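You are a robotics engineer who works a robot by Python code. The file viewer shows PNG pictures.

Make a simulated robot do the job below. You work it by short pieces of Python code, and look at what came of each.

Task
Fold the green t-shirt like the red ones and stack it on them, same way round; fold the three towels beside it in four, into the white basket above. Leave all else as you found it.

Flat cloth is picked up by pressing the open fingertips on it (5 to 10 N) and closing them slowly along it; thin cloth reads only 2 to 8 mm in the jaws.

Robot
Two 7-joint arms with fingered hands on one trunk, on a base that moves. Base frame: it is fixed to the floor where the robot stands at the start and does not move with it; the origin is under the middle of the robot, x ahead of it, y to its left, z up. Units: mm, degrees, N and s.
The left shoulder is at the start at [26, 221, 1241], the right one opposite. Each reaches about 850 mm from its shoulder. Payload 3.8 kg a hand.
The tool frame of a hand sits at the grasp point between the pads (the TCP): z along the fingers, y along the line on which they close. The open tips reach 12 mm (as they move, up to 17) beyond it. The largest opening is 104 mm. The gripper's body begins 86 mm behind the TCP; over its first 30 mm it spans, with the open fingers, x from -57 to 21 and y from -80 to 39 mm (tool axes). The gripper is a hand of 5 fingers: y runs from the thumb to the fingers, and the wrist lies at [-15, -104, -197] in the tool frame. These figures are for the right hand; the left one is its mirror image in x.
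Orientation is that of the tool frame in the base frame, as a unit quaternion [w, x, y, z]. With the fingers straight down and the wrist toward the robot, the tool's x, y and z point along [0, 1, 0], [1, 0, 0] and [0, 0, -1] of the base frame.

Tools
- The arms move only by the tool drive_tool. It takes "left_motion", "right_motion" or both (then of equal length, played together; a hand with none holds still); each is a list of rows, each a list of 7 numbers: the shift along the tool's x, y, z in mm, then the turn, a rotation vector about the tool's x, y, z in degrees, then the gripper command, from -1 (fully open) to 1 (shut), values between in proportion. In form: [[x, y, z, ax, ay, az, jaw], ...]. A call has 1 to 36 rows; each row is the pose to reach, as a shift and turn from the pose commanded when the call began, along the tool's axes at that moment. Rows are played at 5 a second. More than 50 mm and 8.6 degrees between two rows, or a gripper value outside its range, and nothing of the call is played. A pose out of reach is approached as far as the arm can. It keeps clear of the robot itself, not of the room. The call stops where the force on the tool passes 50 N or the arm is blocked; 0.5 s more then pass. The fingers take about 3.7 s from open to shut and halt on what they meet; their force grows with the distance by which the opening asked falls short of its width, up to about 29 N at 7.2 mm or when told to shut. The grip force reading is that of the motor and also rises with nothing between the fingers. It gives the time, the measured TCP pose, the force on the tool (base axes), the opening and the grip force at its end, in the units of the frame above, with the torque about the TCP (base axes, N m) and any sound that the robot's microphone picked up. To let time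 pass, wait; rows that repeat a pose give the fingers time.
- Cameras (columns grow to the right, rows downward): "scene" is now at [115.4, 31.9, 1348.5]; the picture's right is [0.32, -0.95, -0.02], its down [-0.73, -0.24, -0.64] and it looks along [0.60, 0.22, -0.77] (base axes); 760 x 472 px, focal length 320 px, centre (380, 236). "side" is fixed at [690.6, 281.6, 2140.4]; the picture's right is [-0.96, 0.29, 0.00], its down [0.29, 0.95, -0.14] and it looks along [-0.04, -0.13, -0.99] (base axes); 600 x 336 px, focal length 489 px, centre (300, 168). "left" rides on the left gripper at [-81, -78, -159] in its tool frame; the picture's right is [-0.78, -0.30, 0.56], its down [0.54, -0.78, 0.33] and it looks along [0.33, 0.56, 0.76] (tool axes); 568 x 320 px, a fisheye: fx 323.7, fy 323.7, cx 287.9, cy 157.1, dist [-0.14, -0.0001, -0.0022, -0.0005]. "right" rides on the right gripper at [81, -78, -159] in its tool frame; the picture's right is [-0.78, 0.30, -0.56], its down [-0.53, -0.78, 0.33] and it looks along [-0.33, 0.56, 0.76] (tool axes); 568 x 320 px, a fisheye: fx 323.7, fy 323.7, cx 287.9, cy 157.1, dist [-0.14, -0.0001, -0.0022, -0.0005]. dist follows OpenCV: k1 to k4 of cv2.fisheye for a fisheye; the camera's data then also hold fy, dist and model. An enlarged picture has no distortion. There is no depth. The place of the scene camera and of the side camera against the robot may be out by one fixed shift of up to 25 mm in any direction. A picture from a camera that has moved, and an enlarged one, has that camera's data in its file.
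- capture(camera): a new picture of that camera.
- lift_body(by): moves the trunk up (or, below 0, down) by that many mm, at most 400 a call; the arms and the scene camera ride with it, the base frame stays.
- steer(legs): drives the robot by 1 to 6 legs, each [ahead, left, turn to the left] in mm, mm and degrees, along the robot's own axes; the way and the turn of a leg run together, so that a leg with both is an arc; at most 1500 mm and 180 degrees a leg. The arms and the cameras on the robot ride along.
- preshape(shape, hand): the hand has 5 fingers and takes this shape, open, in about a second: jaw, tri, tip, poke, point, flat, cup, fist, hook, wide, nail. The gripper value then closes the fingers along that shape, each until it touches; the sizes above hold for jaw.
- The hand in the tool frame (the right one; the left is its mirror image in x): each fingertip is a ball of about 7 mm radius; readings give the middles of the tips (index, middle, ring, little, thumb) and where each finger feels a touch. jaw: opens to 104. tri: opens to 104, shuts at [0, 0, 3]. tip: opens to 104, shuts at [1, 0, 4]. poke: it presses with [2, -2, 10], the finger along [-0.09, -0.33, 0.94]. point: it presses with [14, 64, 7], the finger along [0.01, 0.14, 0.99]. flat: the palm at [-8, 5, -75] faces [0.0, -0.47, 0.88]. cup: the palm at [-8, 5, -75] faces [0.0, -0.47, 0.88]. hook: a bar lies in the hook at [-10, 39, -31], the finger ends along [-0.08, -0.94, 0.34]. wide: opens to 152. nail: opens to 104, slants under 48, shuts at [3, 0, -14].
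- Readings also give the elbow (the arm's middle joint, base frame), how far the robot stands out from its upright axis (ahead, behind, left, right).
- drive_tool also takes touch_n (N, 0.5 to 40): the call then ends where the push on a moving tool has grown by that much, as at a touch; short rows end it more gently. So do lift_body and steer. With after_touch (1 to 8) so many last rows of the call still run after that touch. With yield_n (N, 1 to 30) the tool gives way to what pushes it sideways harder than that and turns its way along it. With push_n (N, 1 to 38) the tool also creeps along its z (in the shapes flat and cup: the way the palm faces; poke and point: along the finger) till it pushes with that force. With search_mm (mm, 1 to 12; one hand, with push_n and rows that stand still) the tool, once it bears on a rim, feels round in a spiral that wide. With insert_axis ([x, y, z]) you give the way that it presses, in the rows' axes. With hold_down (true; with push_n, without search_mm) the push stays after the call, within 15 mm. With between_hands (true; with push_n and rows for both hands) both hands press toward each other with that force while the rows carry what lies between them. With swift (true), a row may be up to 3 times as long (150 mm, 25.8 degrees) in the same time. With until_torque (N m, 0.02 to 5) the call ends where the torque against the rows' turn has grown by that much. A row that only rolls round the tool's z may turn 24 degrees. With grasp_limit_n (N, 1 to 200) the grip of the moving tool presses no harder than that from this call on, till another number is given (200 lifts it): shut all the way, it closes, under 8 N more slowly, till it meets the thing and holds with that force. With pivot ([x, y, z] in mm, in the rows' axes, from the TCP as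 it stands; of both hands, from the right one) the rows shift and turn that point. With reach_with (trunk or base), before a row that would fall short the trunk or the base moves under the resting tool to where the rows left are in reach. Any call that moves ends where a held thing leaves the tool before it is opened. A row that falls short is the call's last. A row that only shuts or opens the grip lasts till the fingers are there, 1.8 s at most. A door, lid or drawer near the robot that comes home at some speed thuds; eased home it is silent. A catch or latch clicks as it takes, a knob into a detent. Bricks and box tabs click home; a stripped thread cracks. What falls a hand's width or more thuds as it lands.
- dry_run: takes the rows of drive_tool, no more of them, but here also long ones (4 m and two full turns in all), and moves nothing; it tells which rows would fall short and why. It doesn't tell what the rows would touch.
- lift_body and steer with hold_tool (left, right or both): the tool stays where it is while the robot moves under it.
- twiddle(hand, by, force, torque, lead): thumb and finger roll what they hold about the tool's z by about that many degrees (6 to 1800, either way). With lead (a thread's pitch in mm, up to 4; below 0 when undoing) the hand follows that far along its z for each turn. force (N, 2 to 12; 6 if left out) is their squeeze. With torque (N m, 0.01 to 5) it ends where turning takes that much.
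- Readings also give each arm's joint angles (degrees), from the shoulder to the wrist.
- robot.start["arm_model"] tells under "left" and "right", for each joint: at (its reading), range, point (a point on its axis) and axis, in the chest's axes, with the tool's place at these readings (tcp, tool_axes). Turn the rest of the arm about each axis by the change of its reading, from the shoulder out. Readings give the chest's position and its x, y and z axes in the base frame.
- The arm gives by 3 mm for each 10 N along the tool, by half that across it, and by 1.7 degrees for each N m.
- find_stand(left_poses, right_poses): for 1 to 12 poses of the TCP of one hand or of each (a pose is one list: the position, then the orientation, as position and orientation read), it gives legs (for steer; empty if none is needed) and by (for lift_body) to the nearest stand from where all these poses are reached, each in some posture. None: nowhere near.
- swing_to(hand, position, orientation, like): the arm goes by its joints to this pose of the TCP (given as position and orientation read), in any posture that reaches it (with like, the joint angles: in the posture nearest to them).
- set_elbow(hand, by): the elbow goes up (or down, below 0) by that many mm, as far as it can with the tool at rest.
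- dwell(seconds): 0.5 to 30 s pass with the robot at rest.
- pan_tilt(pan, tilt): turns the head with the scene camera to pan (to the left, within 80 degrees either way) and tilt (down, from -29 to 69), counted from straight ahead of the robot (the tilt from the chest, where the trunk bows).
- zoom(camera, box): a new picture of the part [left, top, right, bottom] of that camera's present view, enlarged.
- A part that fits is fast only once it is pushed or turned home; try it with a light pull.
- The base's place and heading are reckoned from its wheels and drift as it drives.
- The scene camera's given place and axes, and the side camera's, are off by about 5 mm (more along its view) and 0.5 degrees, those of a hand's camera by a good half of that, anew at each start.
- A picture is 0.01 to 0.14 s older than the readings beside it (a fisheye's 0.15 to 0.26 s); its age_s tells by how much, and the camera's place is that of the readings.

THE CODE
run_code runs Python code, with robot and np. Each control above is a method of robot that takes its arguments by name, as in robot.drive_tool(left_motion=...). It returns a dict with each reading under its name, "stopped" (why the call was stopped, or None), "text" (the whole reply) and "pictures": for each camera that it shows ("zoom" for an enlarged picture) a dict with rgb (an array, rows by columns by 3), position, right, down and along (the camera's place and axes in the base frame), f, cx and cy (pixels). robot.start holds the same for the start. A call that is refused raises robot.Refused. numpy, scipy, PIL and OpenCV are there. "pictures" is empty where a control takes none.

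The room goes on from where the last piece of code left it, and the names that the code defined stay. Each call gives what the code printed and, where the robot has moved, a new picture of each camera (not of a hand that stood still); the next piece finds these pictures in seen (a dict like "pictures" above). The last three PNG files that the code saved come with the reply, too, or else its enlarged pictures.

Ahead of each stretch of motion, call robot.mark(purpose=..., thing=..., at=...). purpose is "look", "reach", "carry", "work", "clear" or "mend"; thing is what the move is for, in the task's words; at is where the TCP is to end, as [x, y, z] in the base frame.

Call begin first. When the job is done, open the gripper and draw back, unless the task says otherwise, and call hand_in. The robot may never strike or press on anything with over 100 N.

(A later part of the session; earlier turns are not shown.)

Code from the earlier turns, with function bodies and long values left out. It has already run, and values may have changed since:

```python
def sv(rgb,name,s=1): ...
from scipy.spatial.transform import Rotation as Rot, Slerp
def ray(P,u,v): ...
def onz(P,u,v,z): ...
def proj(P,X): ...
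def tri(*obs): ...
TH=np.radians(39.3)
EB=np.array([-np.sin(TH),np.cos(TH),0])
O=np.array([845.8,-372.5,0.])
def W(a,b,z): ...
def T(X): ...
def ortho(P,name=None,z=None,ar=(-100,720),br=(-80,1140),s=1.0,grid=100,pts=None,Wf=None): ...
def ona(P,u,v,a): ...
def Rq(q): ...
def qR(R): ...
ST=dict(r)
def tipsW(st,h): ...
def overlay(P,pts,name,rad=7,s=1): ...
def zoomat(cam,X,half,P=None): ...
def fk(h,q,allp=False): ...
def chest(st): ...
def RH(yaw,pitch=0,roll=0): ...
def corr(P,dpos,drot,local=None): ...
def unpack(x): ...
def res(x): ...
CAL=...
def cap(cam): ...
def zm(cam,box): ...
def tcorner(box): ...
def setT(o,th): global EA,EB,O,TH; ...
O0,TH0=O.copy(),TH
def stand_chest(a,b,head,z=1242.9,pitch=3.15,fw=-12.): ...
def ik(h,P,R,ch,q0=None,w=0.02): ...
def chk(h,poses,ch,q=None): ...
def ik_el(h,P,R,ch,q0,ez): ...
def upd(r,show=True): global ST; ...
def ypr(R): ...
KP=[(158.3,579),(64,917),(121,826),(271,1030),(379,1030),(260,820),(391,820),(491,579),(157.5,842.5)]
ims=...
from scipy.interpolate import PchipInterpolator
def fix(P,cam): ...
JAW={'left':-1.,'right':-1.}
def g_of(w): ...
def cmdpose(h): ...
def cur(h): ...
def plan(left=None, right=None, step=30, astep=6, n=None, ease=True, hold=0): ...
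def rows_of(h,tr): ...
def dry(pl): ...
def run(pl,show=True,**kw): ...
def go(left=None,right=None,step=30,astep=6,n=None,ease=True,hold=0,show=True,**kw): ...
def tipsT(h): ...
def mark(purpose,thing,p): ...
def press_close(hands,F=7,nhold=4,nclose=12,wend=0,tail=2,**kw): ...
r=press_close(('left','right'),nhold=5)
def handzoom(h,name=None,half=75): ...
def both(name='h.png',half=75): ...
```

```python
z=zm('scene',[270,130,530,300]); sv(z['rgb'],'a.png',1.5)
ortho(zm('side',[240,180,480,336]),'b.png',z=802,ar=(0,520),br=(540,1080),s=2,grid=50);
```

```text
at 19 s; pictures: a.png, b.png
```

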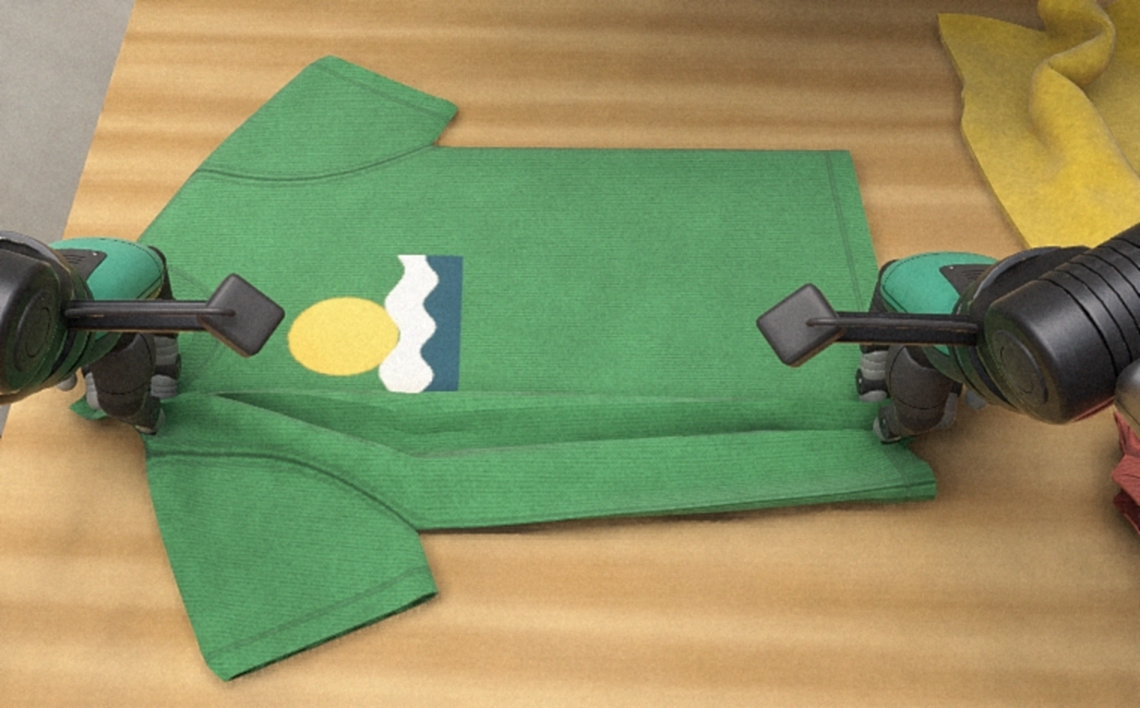

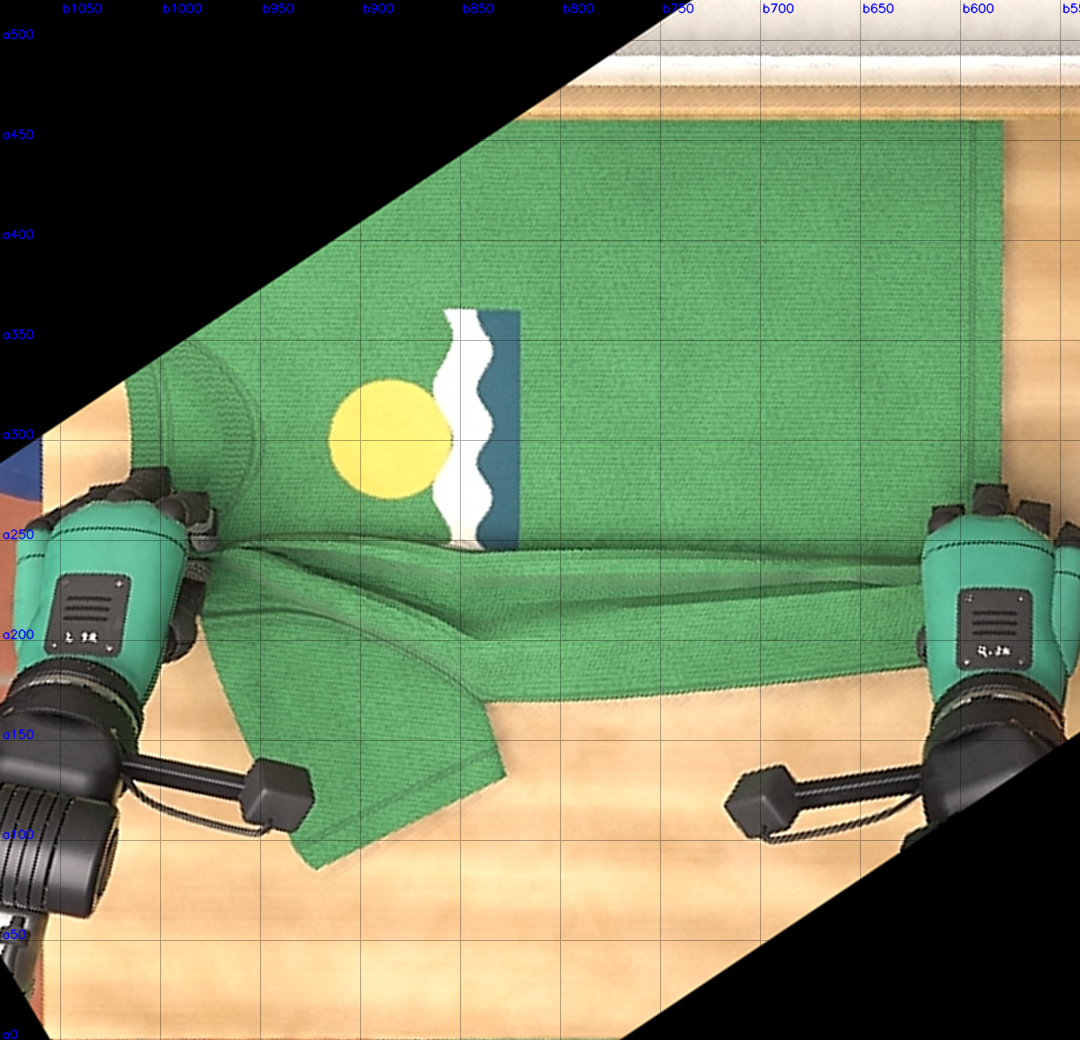

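```python
mark('work','green t-shirt',(290,982,1000))
r=go(left=[(242,981,860,0,4,0),(290,982,1000,0,15,0)],right=[(242,599,862,0,4,0),(290,598,1002,0,15,0)],step=22)
z=zm('scene',[250,60,550,300]); sv(z['rgb'],'a.png',1.5)
both()
```

```text
dry: 11 rows; every row is in reach
t 21.3 stopped: None
  l T [291.9 982.7 996.3] ypr [ 0.3 14.4  0.2] F [-0.1  0.1  0.2] w 3.8 g 28.9 q [ 34  13 -15  96   8 -73  15] elb [-141 1071 1011]
  r T [291.5 599.4 998.7] ypr [-0.  14.3 -0.1] F [-0.1  0.3 -0.3] w 1.9 g 28.9 q [ 36  26 -23  98  15 -72  27] elb [-130  454 1031]
   ["left joints allow a turn about the tool's z of: [120.0, -130.0]", "right joints allow a turn about the tool's z of: [140.0, -130.0]"]
at 22 s; pictures: scene, right, left, side, a.png, h.png
```

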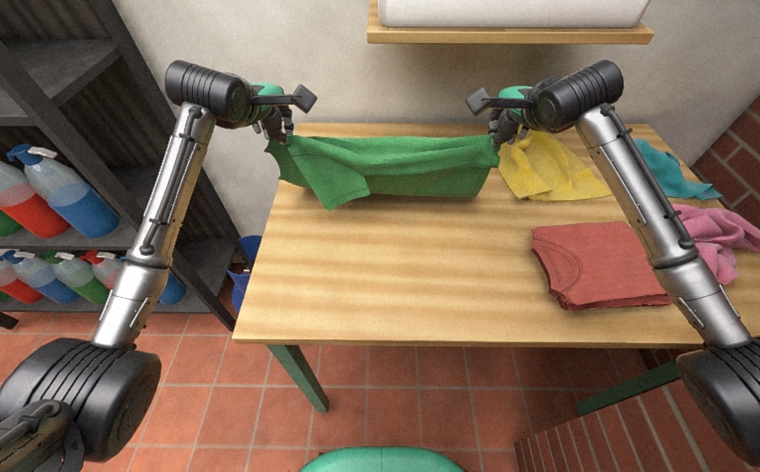

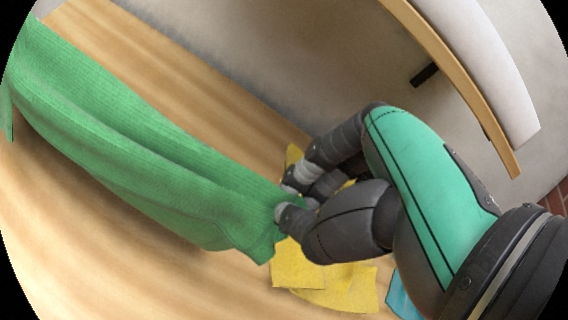

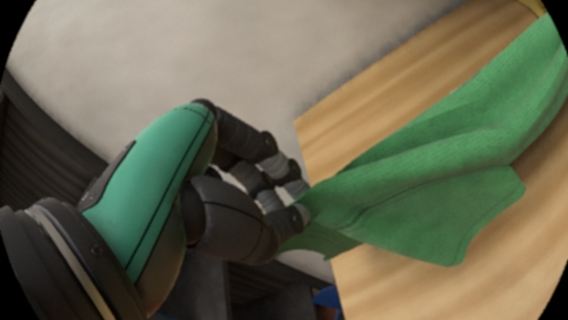

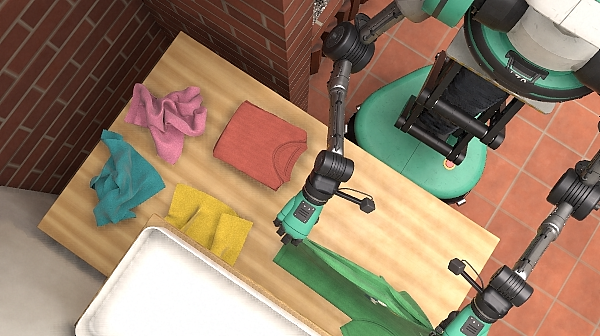

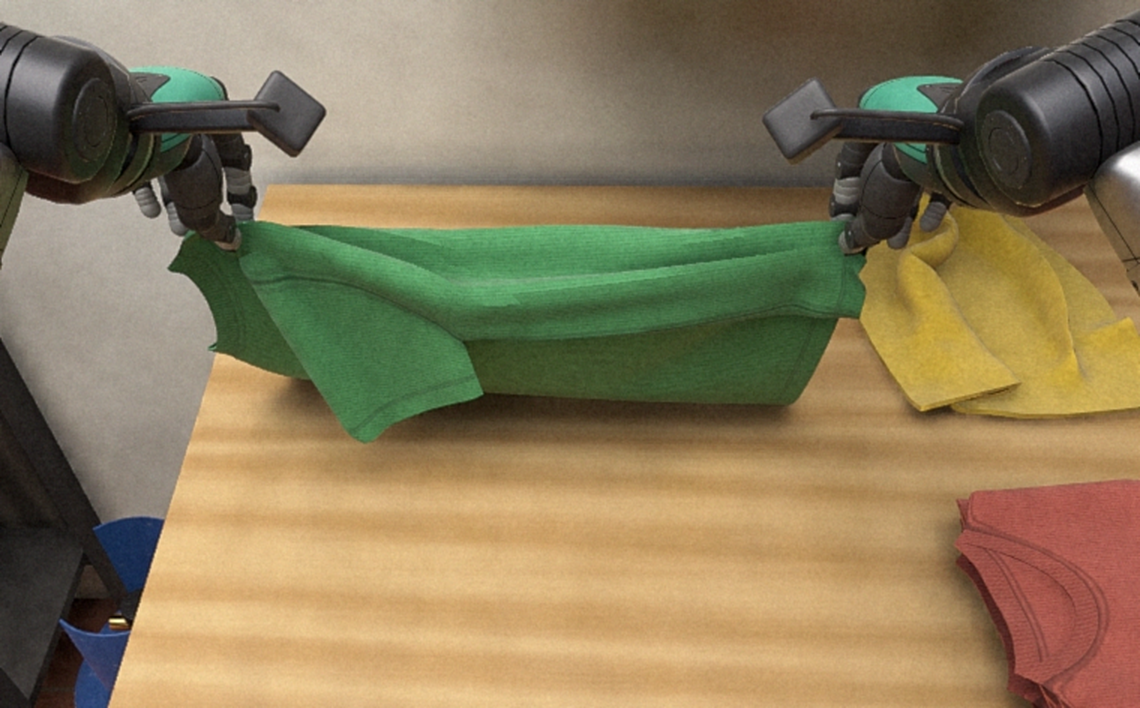

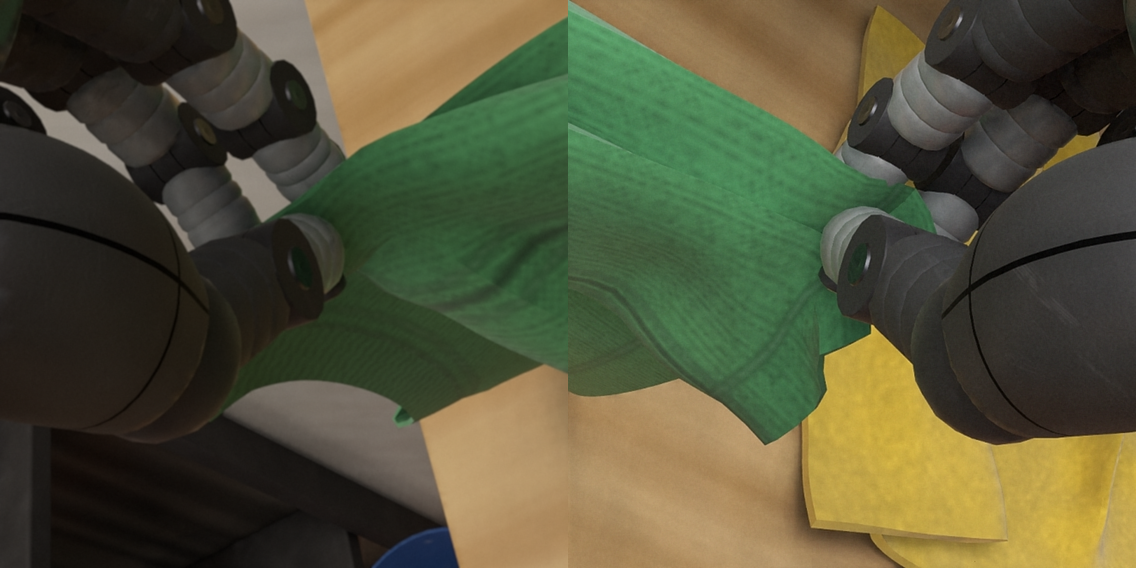

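```python
z1=zm('right',[0,20,300,280]); z2=zm('left',[260,20,568,300])
sv(np.hstack([z2['rgb'],z1['rgb']]),'a.png',1.3)
z=zm('side',[260,210,470,336]); sv(z['rgb'],'b.png',2)
z=zm('scene',[440,110,540,210]); sv(z['rgb'],'c.png',1.5)
```

```text
at 22 s; pictures: a.png, b.png, c.png
```

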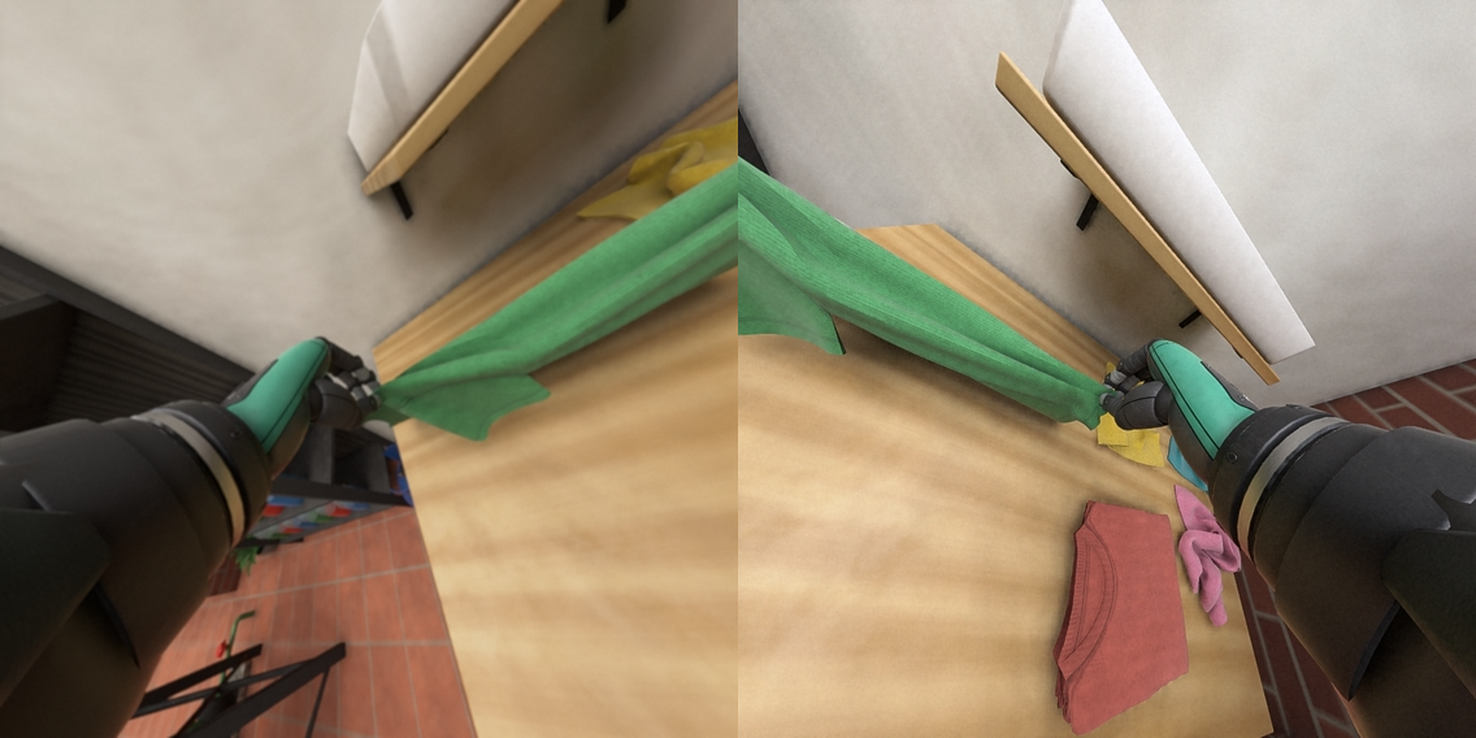

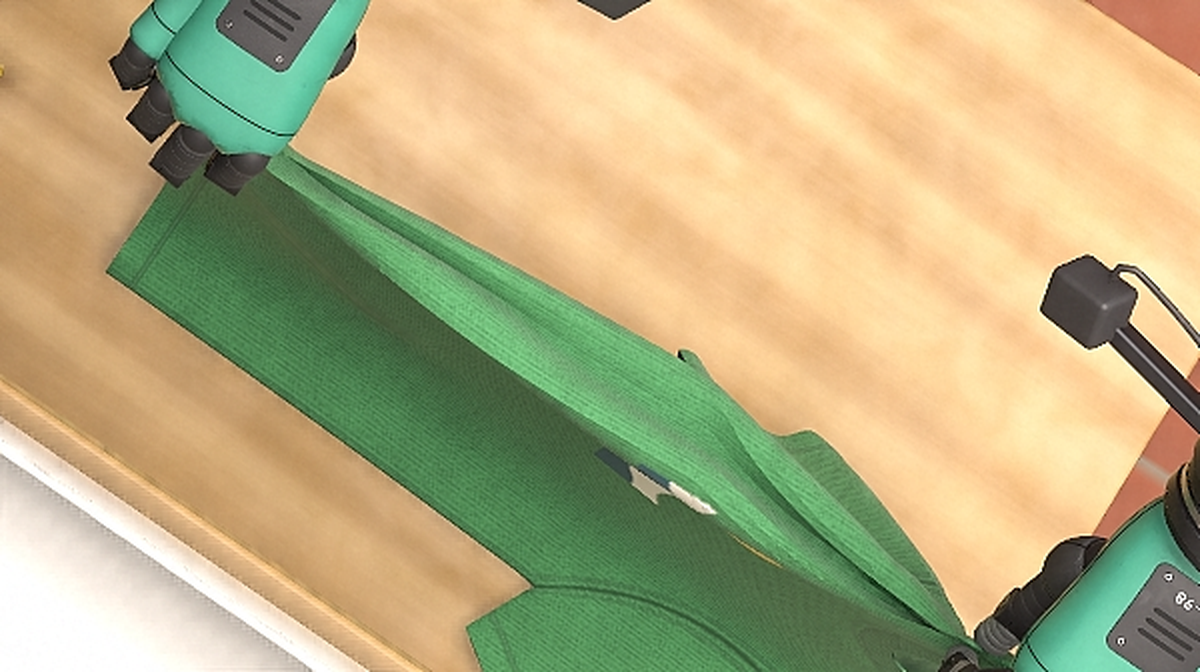

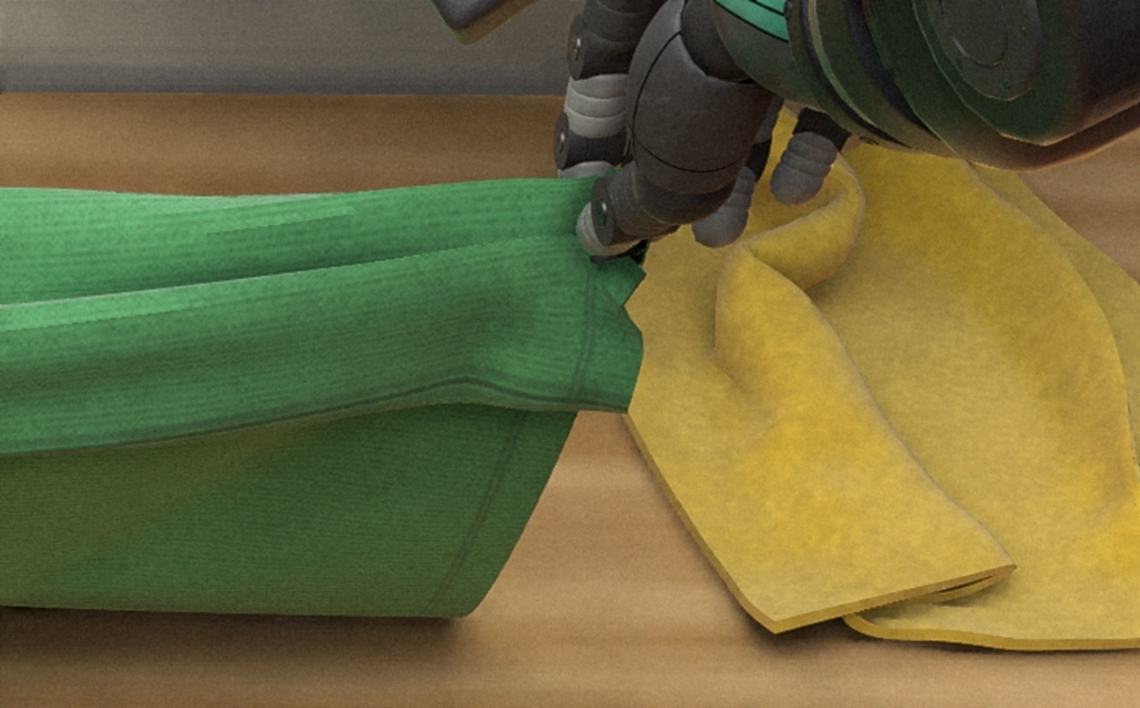

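```python
mark('work','green t-shirt',(290,988,1000))
r=go(left=[(290,988,1000)],right=[(290,593,1002)],n=3,hold=2)
print(ST.get('left_mean force'),ST.get('right_mean force'))
z=zm('scene',[250,60,550,300]); sv(z['rgb'],'a.png',1.5)
both()
```

```text
dry: 5 rows; every row is in reach
t 23.0 stopped: None
  l T [ 290.3  987.4 1000. ] ypr [ 0.3 14.4  0.2] F [-0.3 -1.5  0.1] w 3.8 g 28.8 q [ 34  14 -14  96   9 -73  15] elb [-142 1074 1011]
  r T [ 289.9  592.3 1001.6] ypr [-0.  14.2  0.1] F [ 0.2  1.9 -0.4] w 1.9 g 29.0 q [ 36  26 -22  99  16 -72  26] elb [-132  449 1032]
   ["left joints allow a turn about the tool's z of: [120.0, -130.0]", "right joints allow a turn about the tool's z of: [140.0, -130.0]"]
[0.75, -1.23, -0.01] [-0.96, 1.31, -0.29]
at 24 s; pictures: scene, right, left, side, a.png, h.png
```

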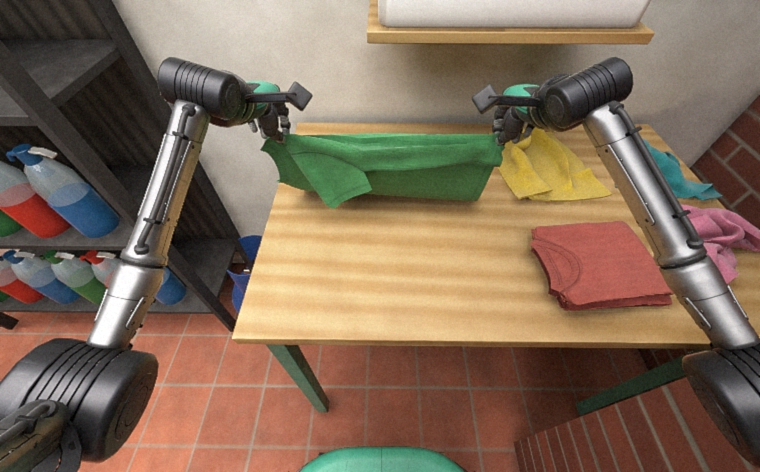

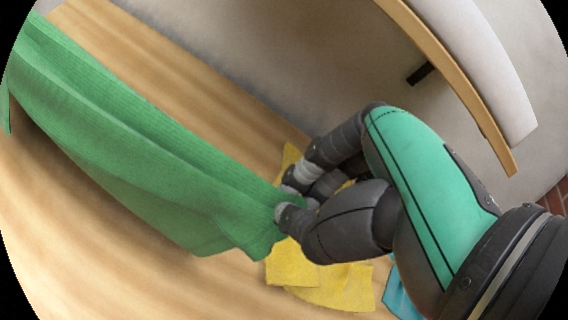

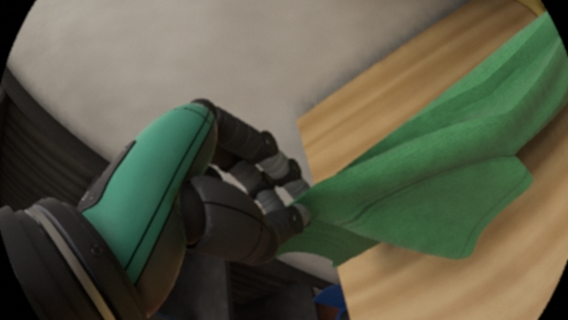

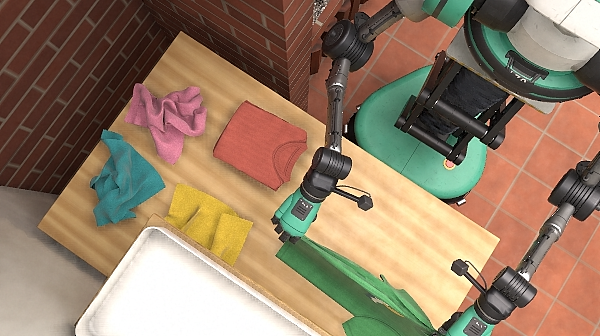

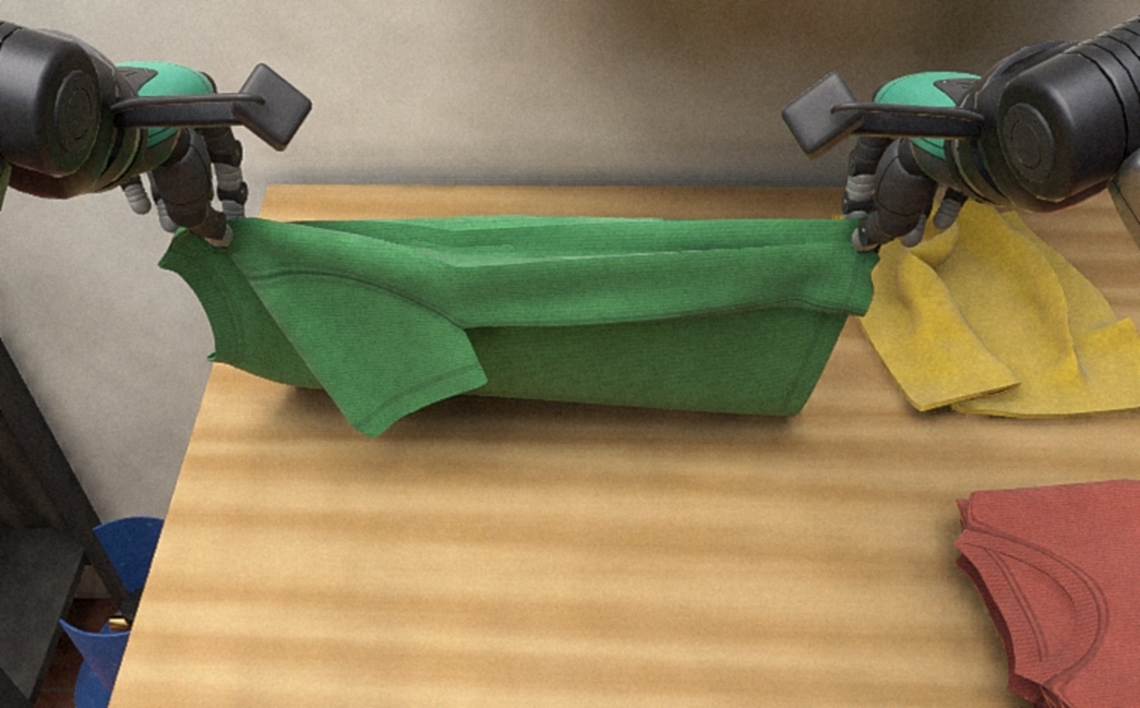

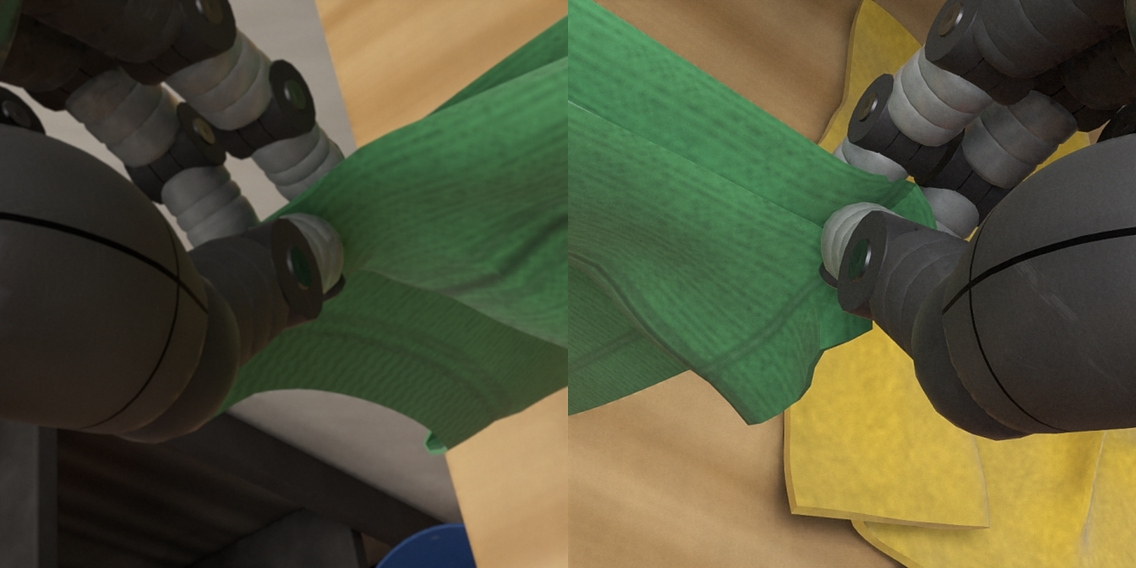

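```python
mark('work','green t-shirt',(78,987,823))
pts=[(266,968,17),(216,918,20),(166,869,23),(126,841,25),(78,823,25)]
r=go(left=[(a,987,z,0,p,0) for a,z,p in pts],right=[(a,593,z+2,0,p,0) for a,z,p in pts],step=20)
z=zm('scene',[230,150,530,340]); sv(z['rgb'],'a.png',1.5)
ortho(zm('side',[260,150,500,336]),'b.png',z=803,ar=(0,520),br=(540,1080),s=2,grid=50);
both()
```

```text
dry: 16 rows; every row is in reach
t 27.2 stopped: None
  l T [ 77.4 988.  823.9] ypr [ 0.  24.9  0.1] F [-0.2 -0.1  0.4] w 3.8 g 29.2 q [-25  15  -9 122 -14 -33  26] elb [-421 1078  977]
  r T [ 78.2 592.  824.3] ypr [-0.2 25.1 -0.1] F [0.3 1.  0. ] w 1.9 g 28.7 q [-24  29 -15 124 -26 -38  52] elb [-390  428  997]
   ["left joints allow a turn about the tool's z of: [60.0, -10.0]", "right joints allow a turn about the tool's z of: [40.0, -60.0]"]
at 30 s; pictures: scene, right, left, side, a.png, b.png, h.png
```

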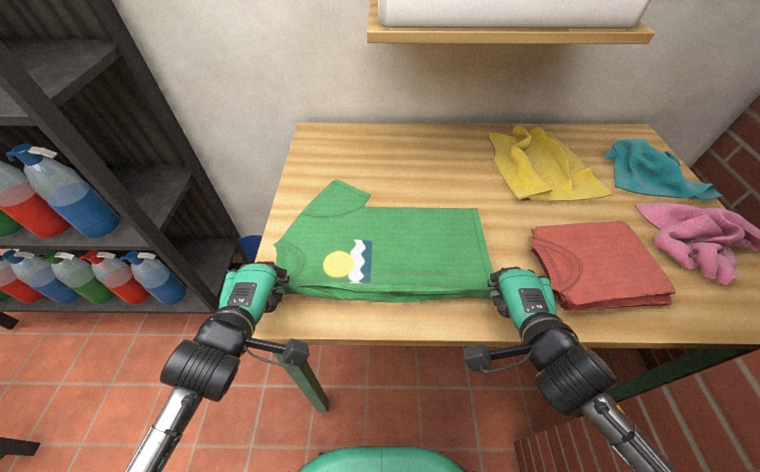

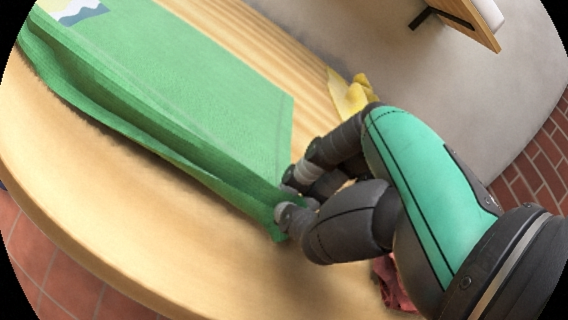

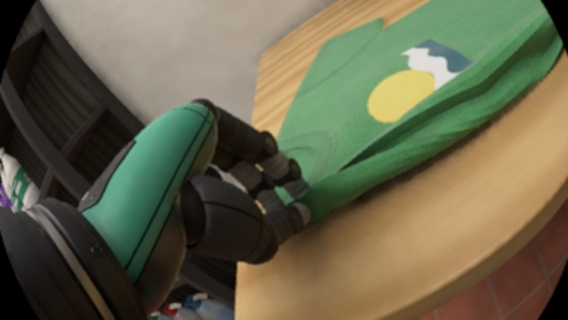

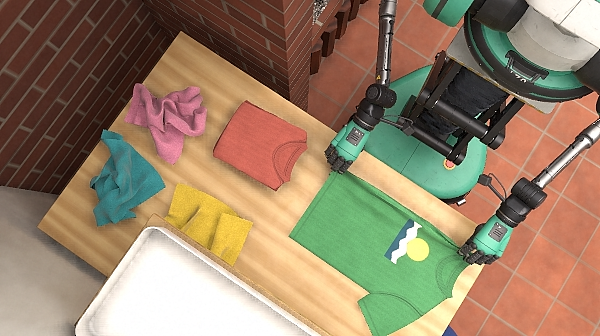

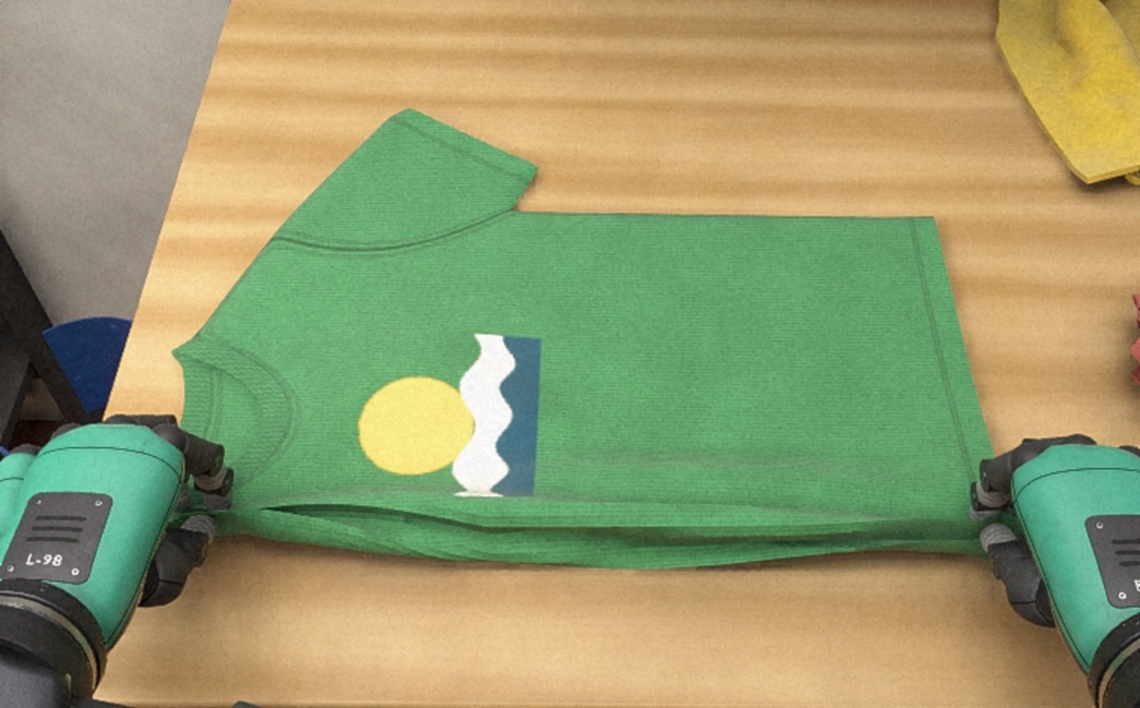

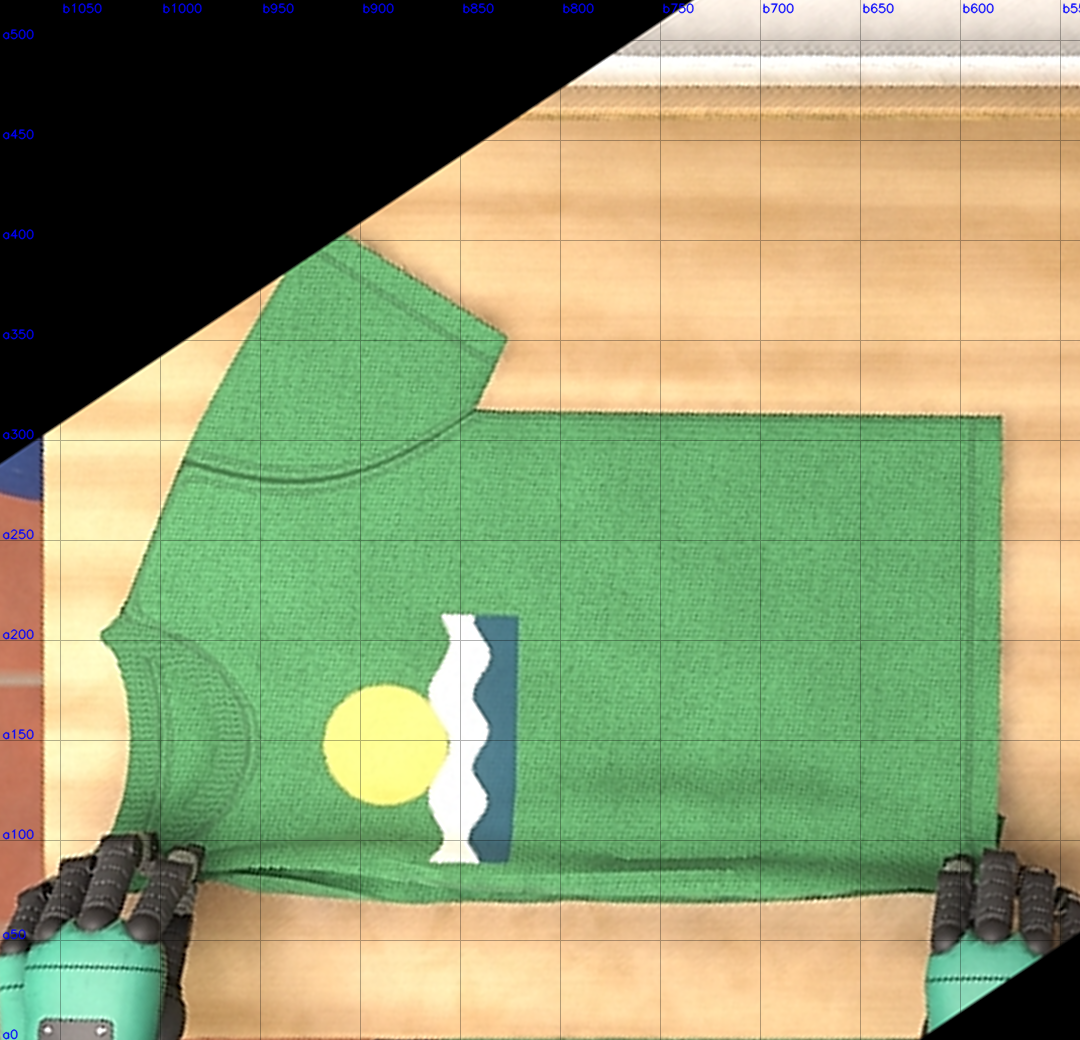

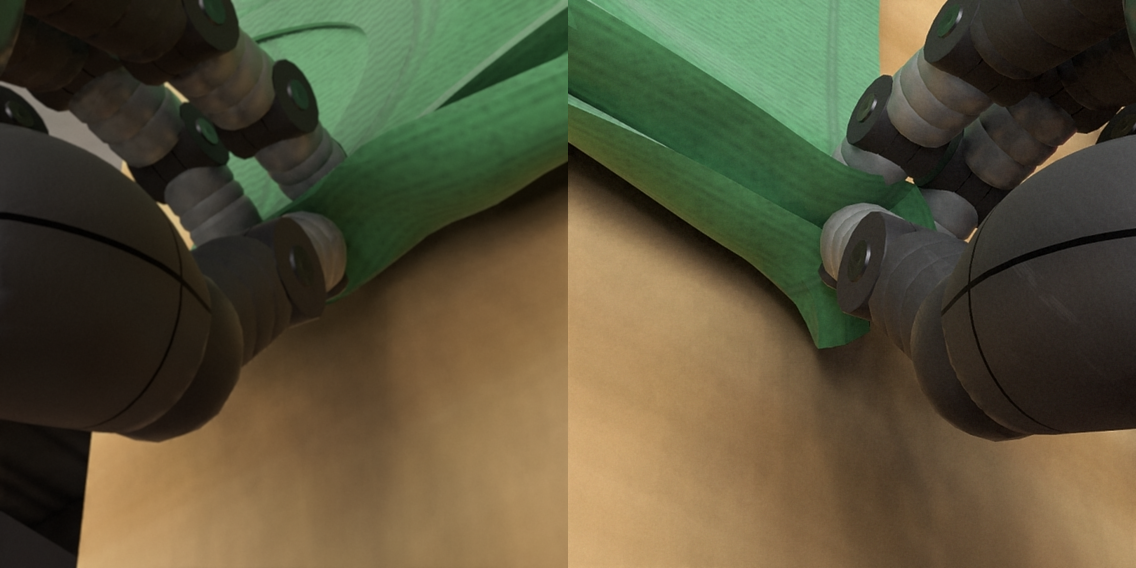

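```python
mark('clear','green t-shirt',(90,985,890))
r=go(left=[(76,984,825,0,25,0,16),(73,984,828,0,25,0,34)],right=[(76,596,827,0,25,0,16),(73,596,830,0,25,0,34)],n=6,ease=False,show=False)
r=go(left=[(60,986,858,0,22,0,36),(85,986,895,0,12,0,36)],right=[(60,594,860,0,22,0,36),(85,594,897,0,12,0,36)],step=22)
z=zm('scene',[230,150,530,340]); sv(z['rgb'],'a.png',1.5)
ortho(zm('side',[260,150,500,336]),'b.png',z=803,ar=(0,520),br=(540,1080),s=2,grid=50);
```

```text
dry: 6 rows; every row is in reach
dry: 6 rows; every row is in reach
t 33.6 stopped: None
  l T [ 84.2 986.1 895.8] ypr [ 0.1 12.4  0.1] F [ 0.1 -0.1  0.1] w 35.4 g 0.1 q [-12  21 -10 132   1 -66  22] elb [-356 1105  968]
  r T [ 84.3 594.1 896.9] ypr [-0.1 12.1 -0.1] F [0.3 0.  0. ] w 35.9 g 0.2 q [-10  37 -15 134   2 -67  40] elb [-323  395 1004]
   ["left joints allow a turn about the tool's z of: [240.0, -40.0]", "right joints allow a turn about the tool's z of: [100.0, -240.0]"]
at 34 s; pictures: scene, right, left, side, a.png, b.png
```

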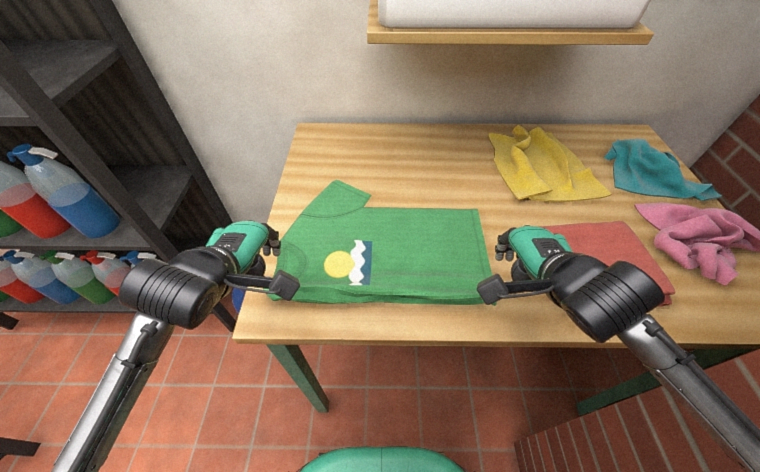

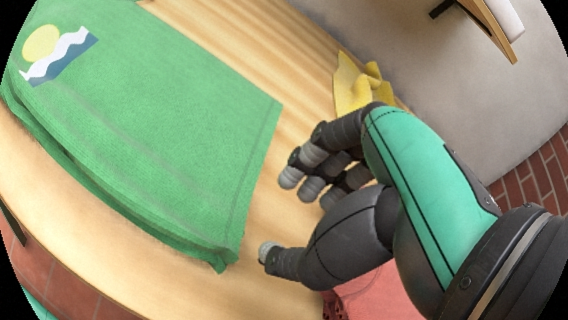

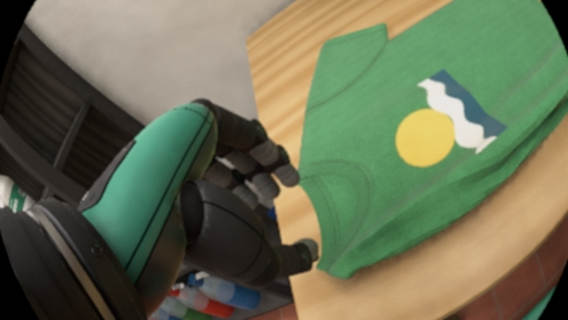

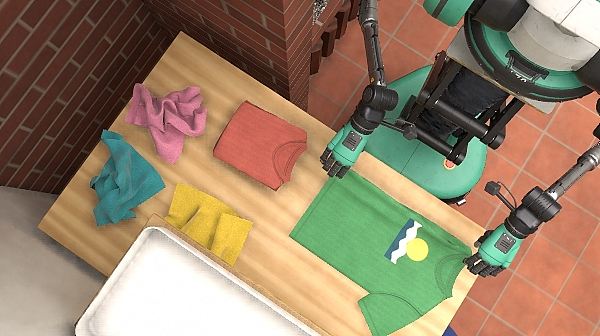

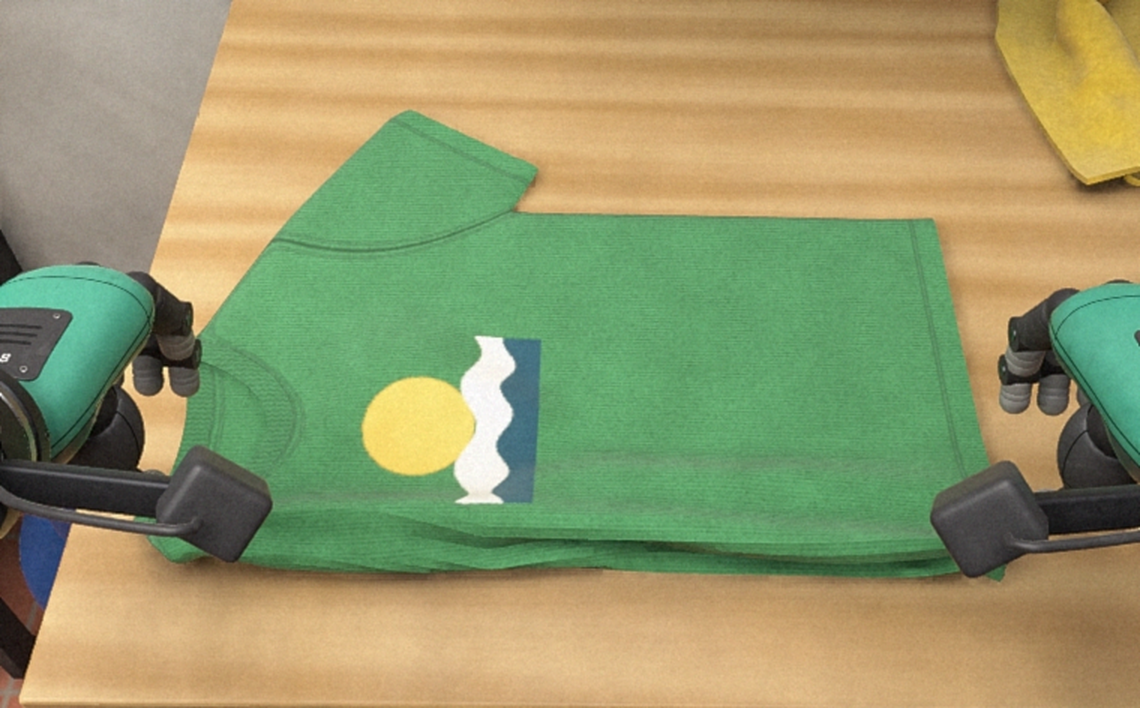

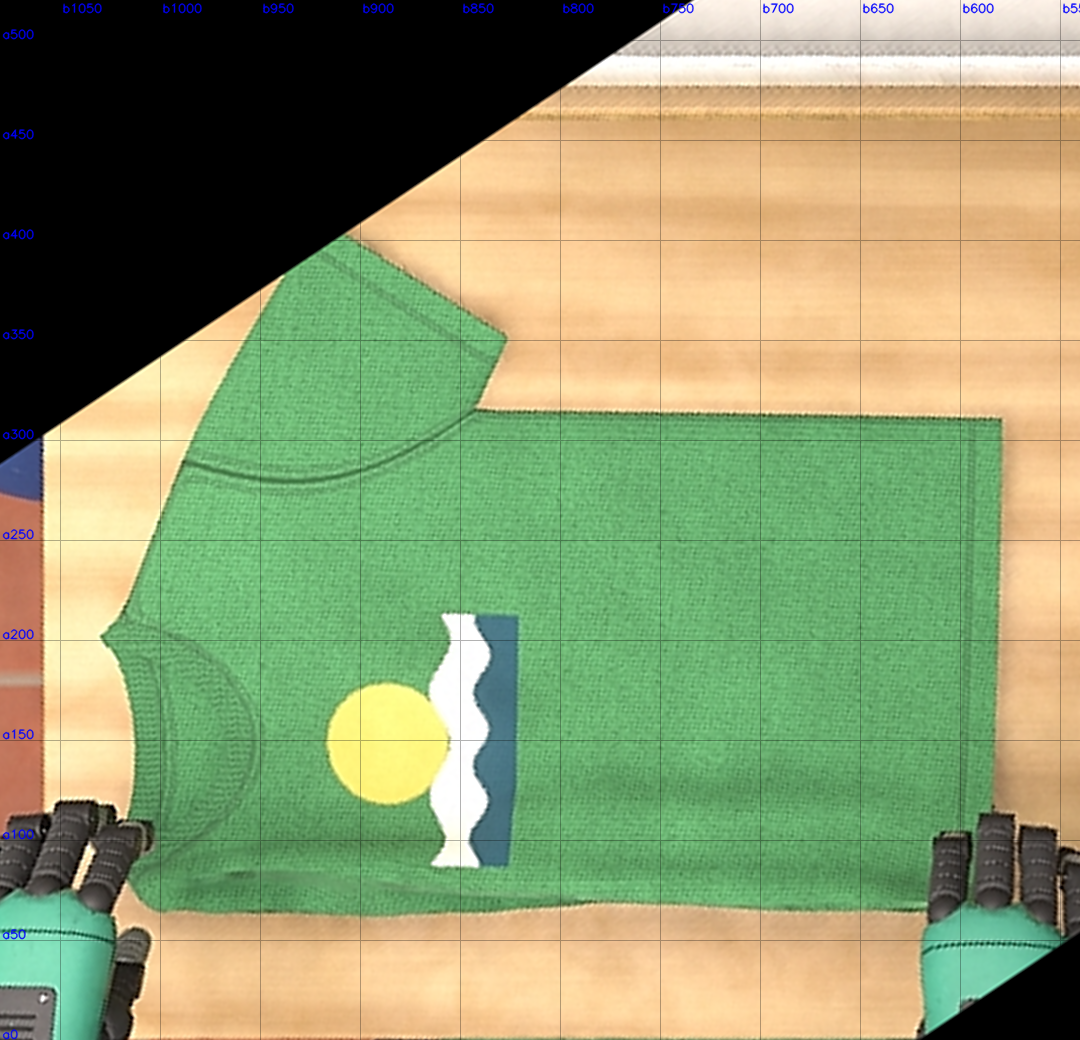

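```python
z1=zm('right',[165,195,265,295]); z2=zm('left',[300,180,420,300])
sv(np.hstack([z2['rgb'],z1['rgb']]),'a.png',1.3)
z1=zm('right',[0,60,200,260]); z2=zm('left',[370,70,568,268])
sv(np.hstack([z2['rgb'],z1['rgb']]),'b.png',1.3)
z=zm('scene',[290,260,490,320]); sv(z['rgb'],'c.png',1.8)
```

```text
at 34 s; pictures: a.png, b.png, c.png
```

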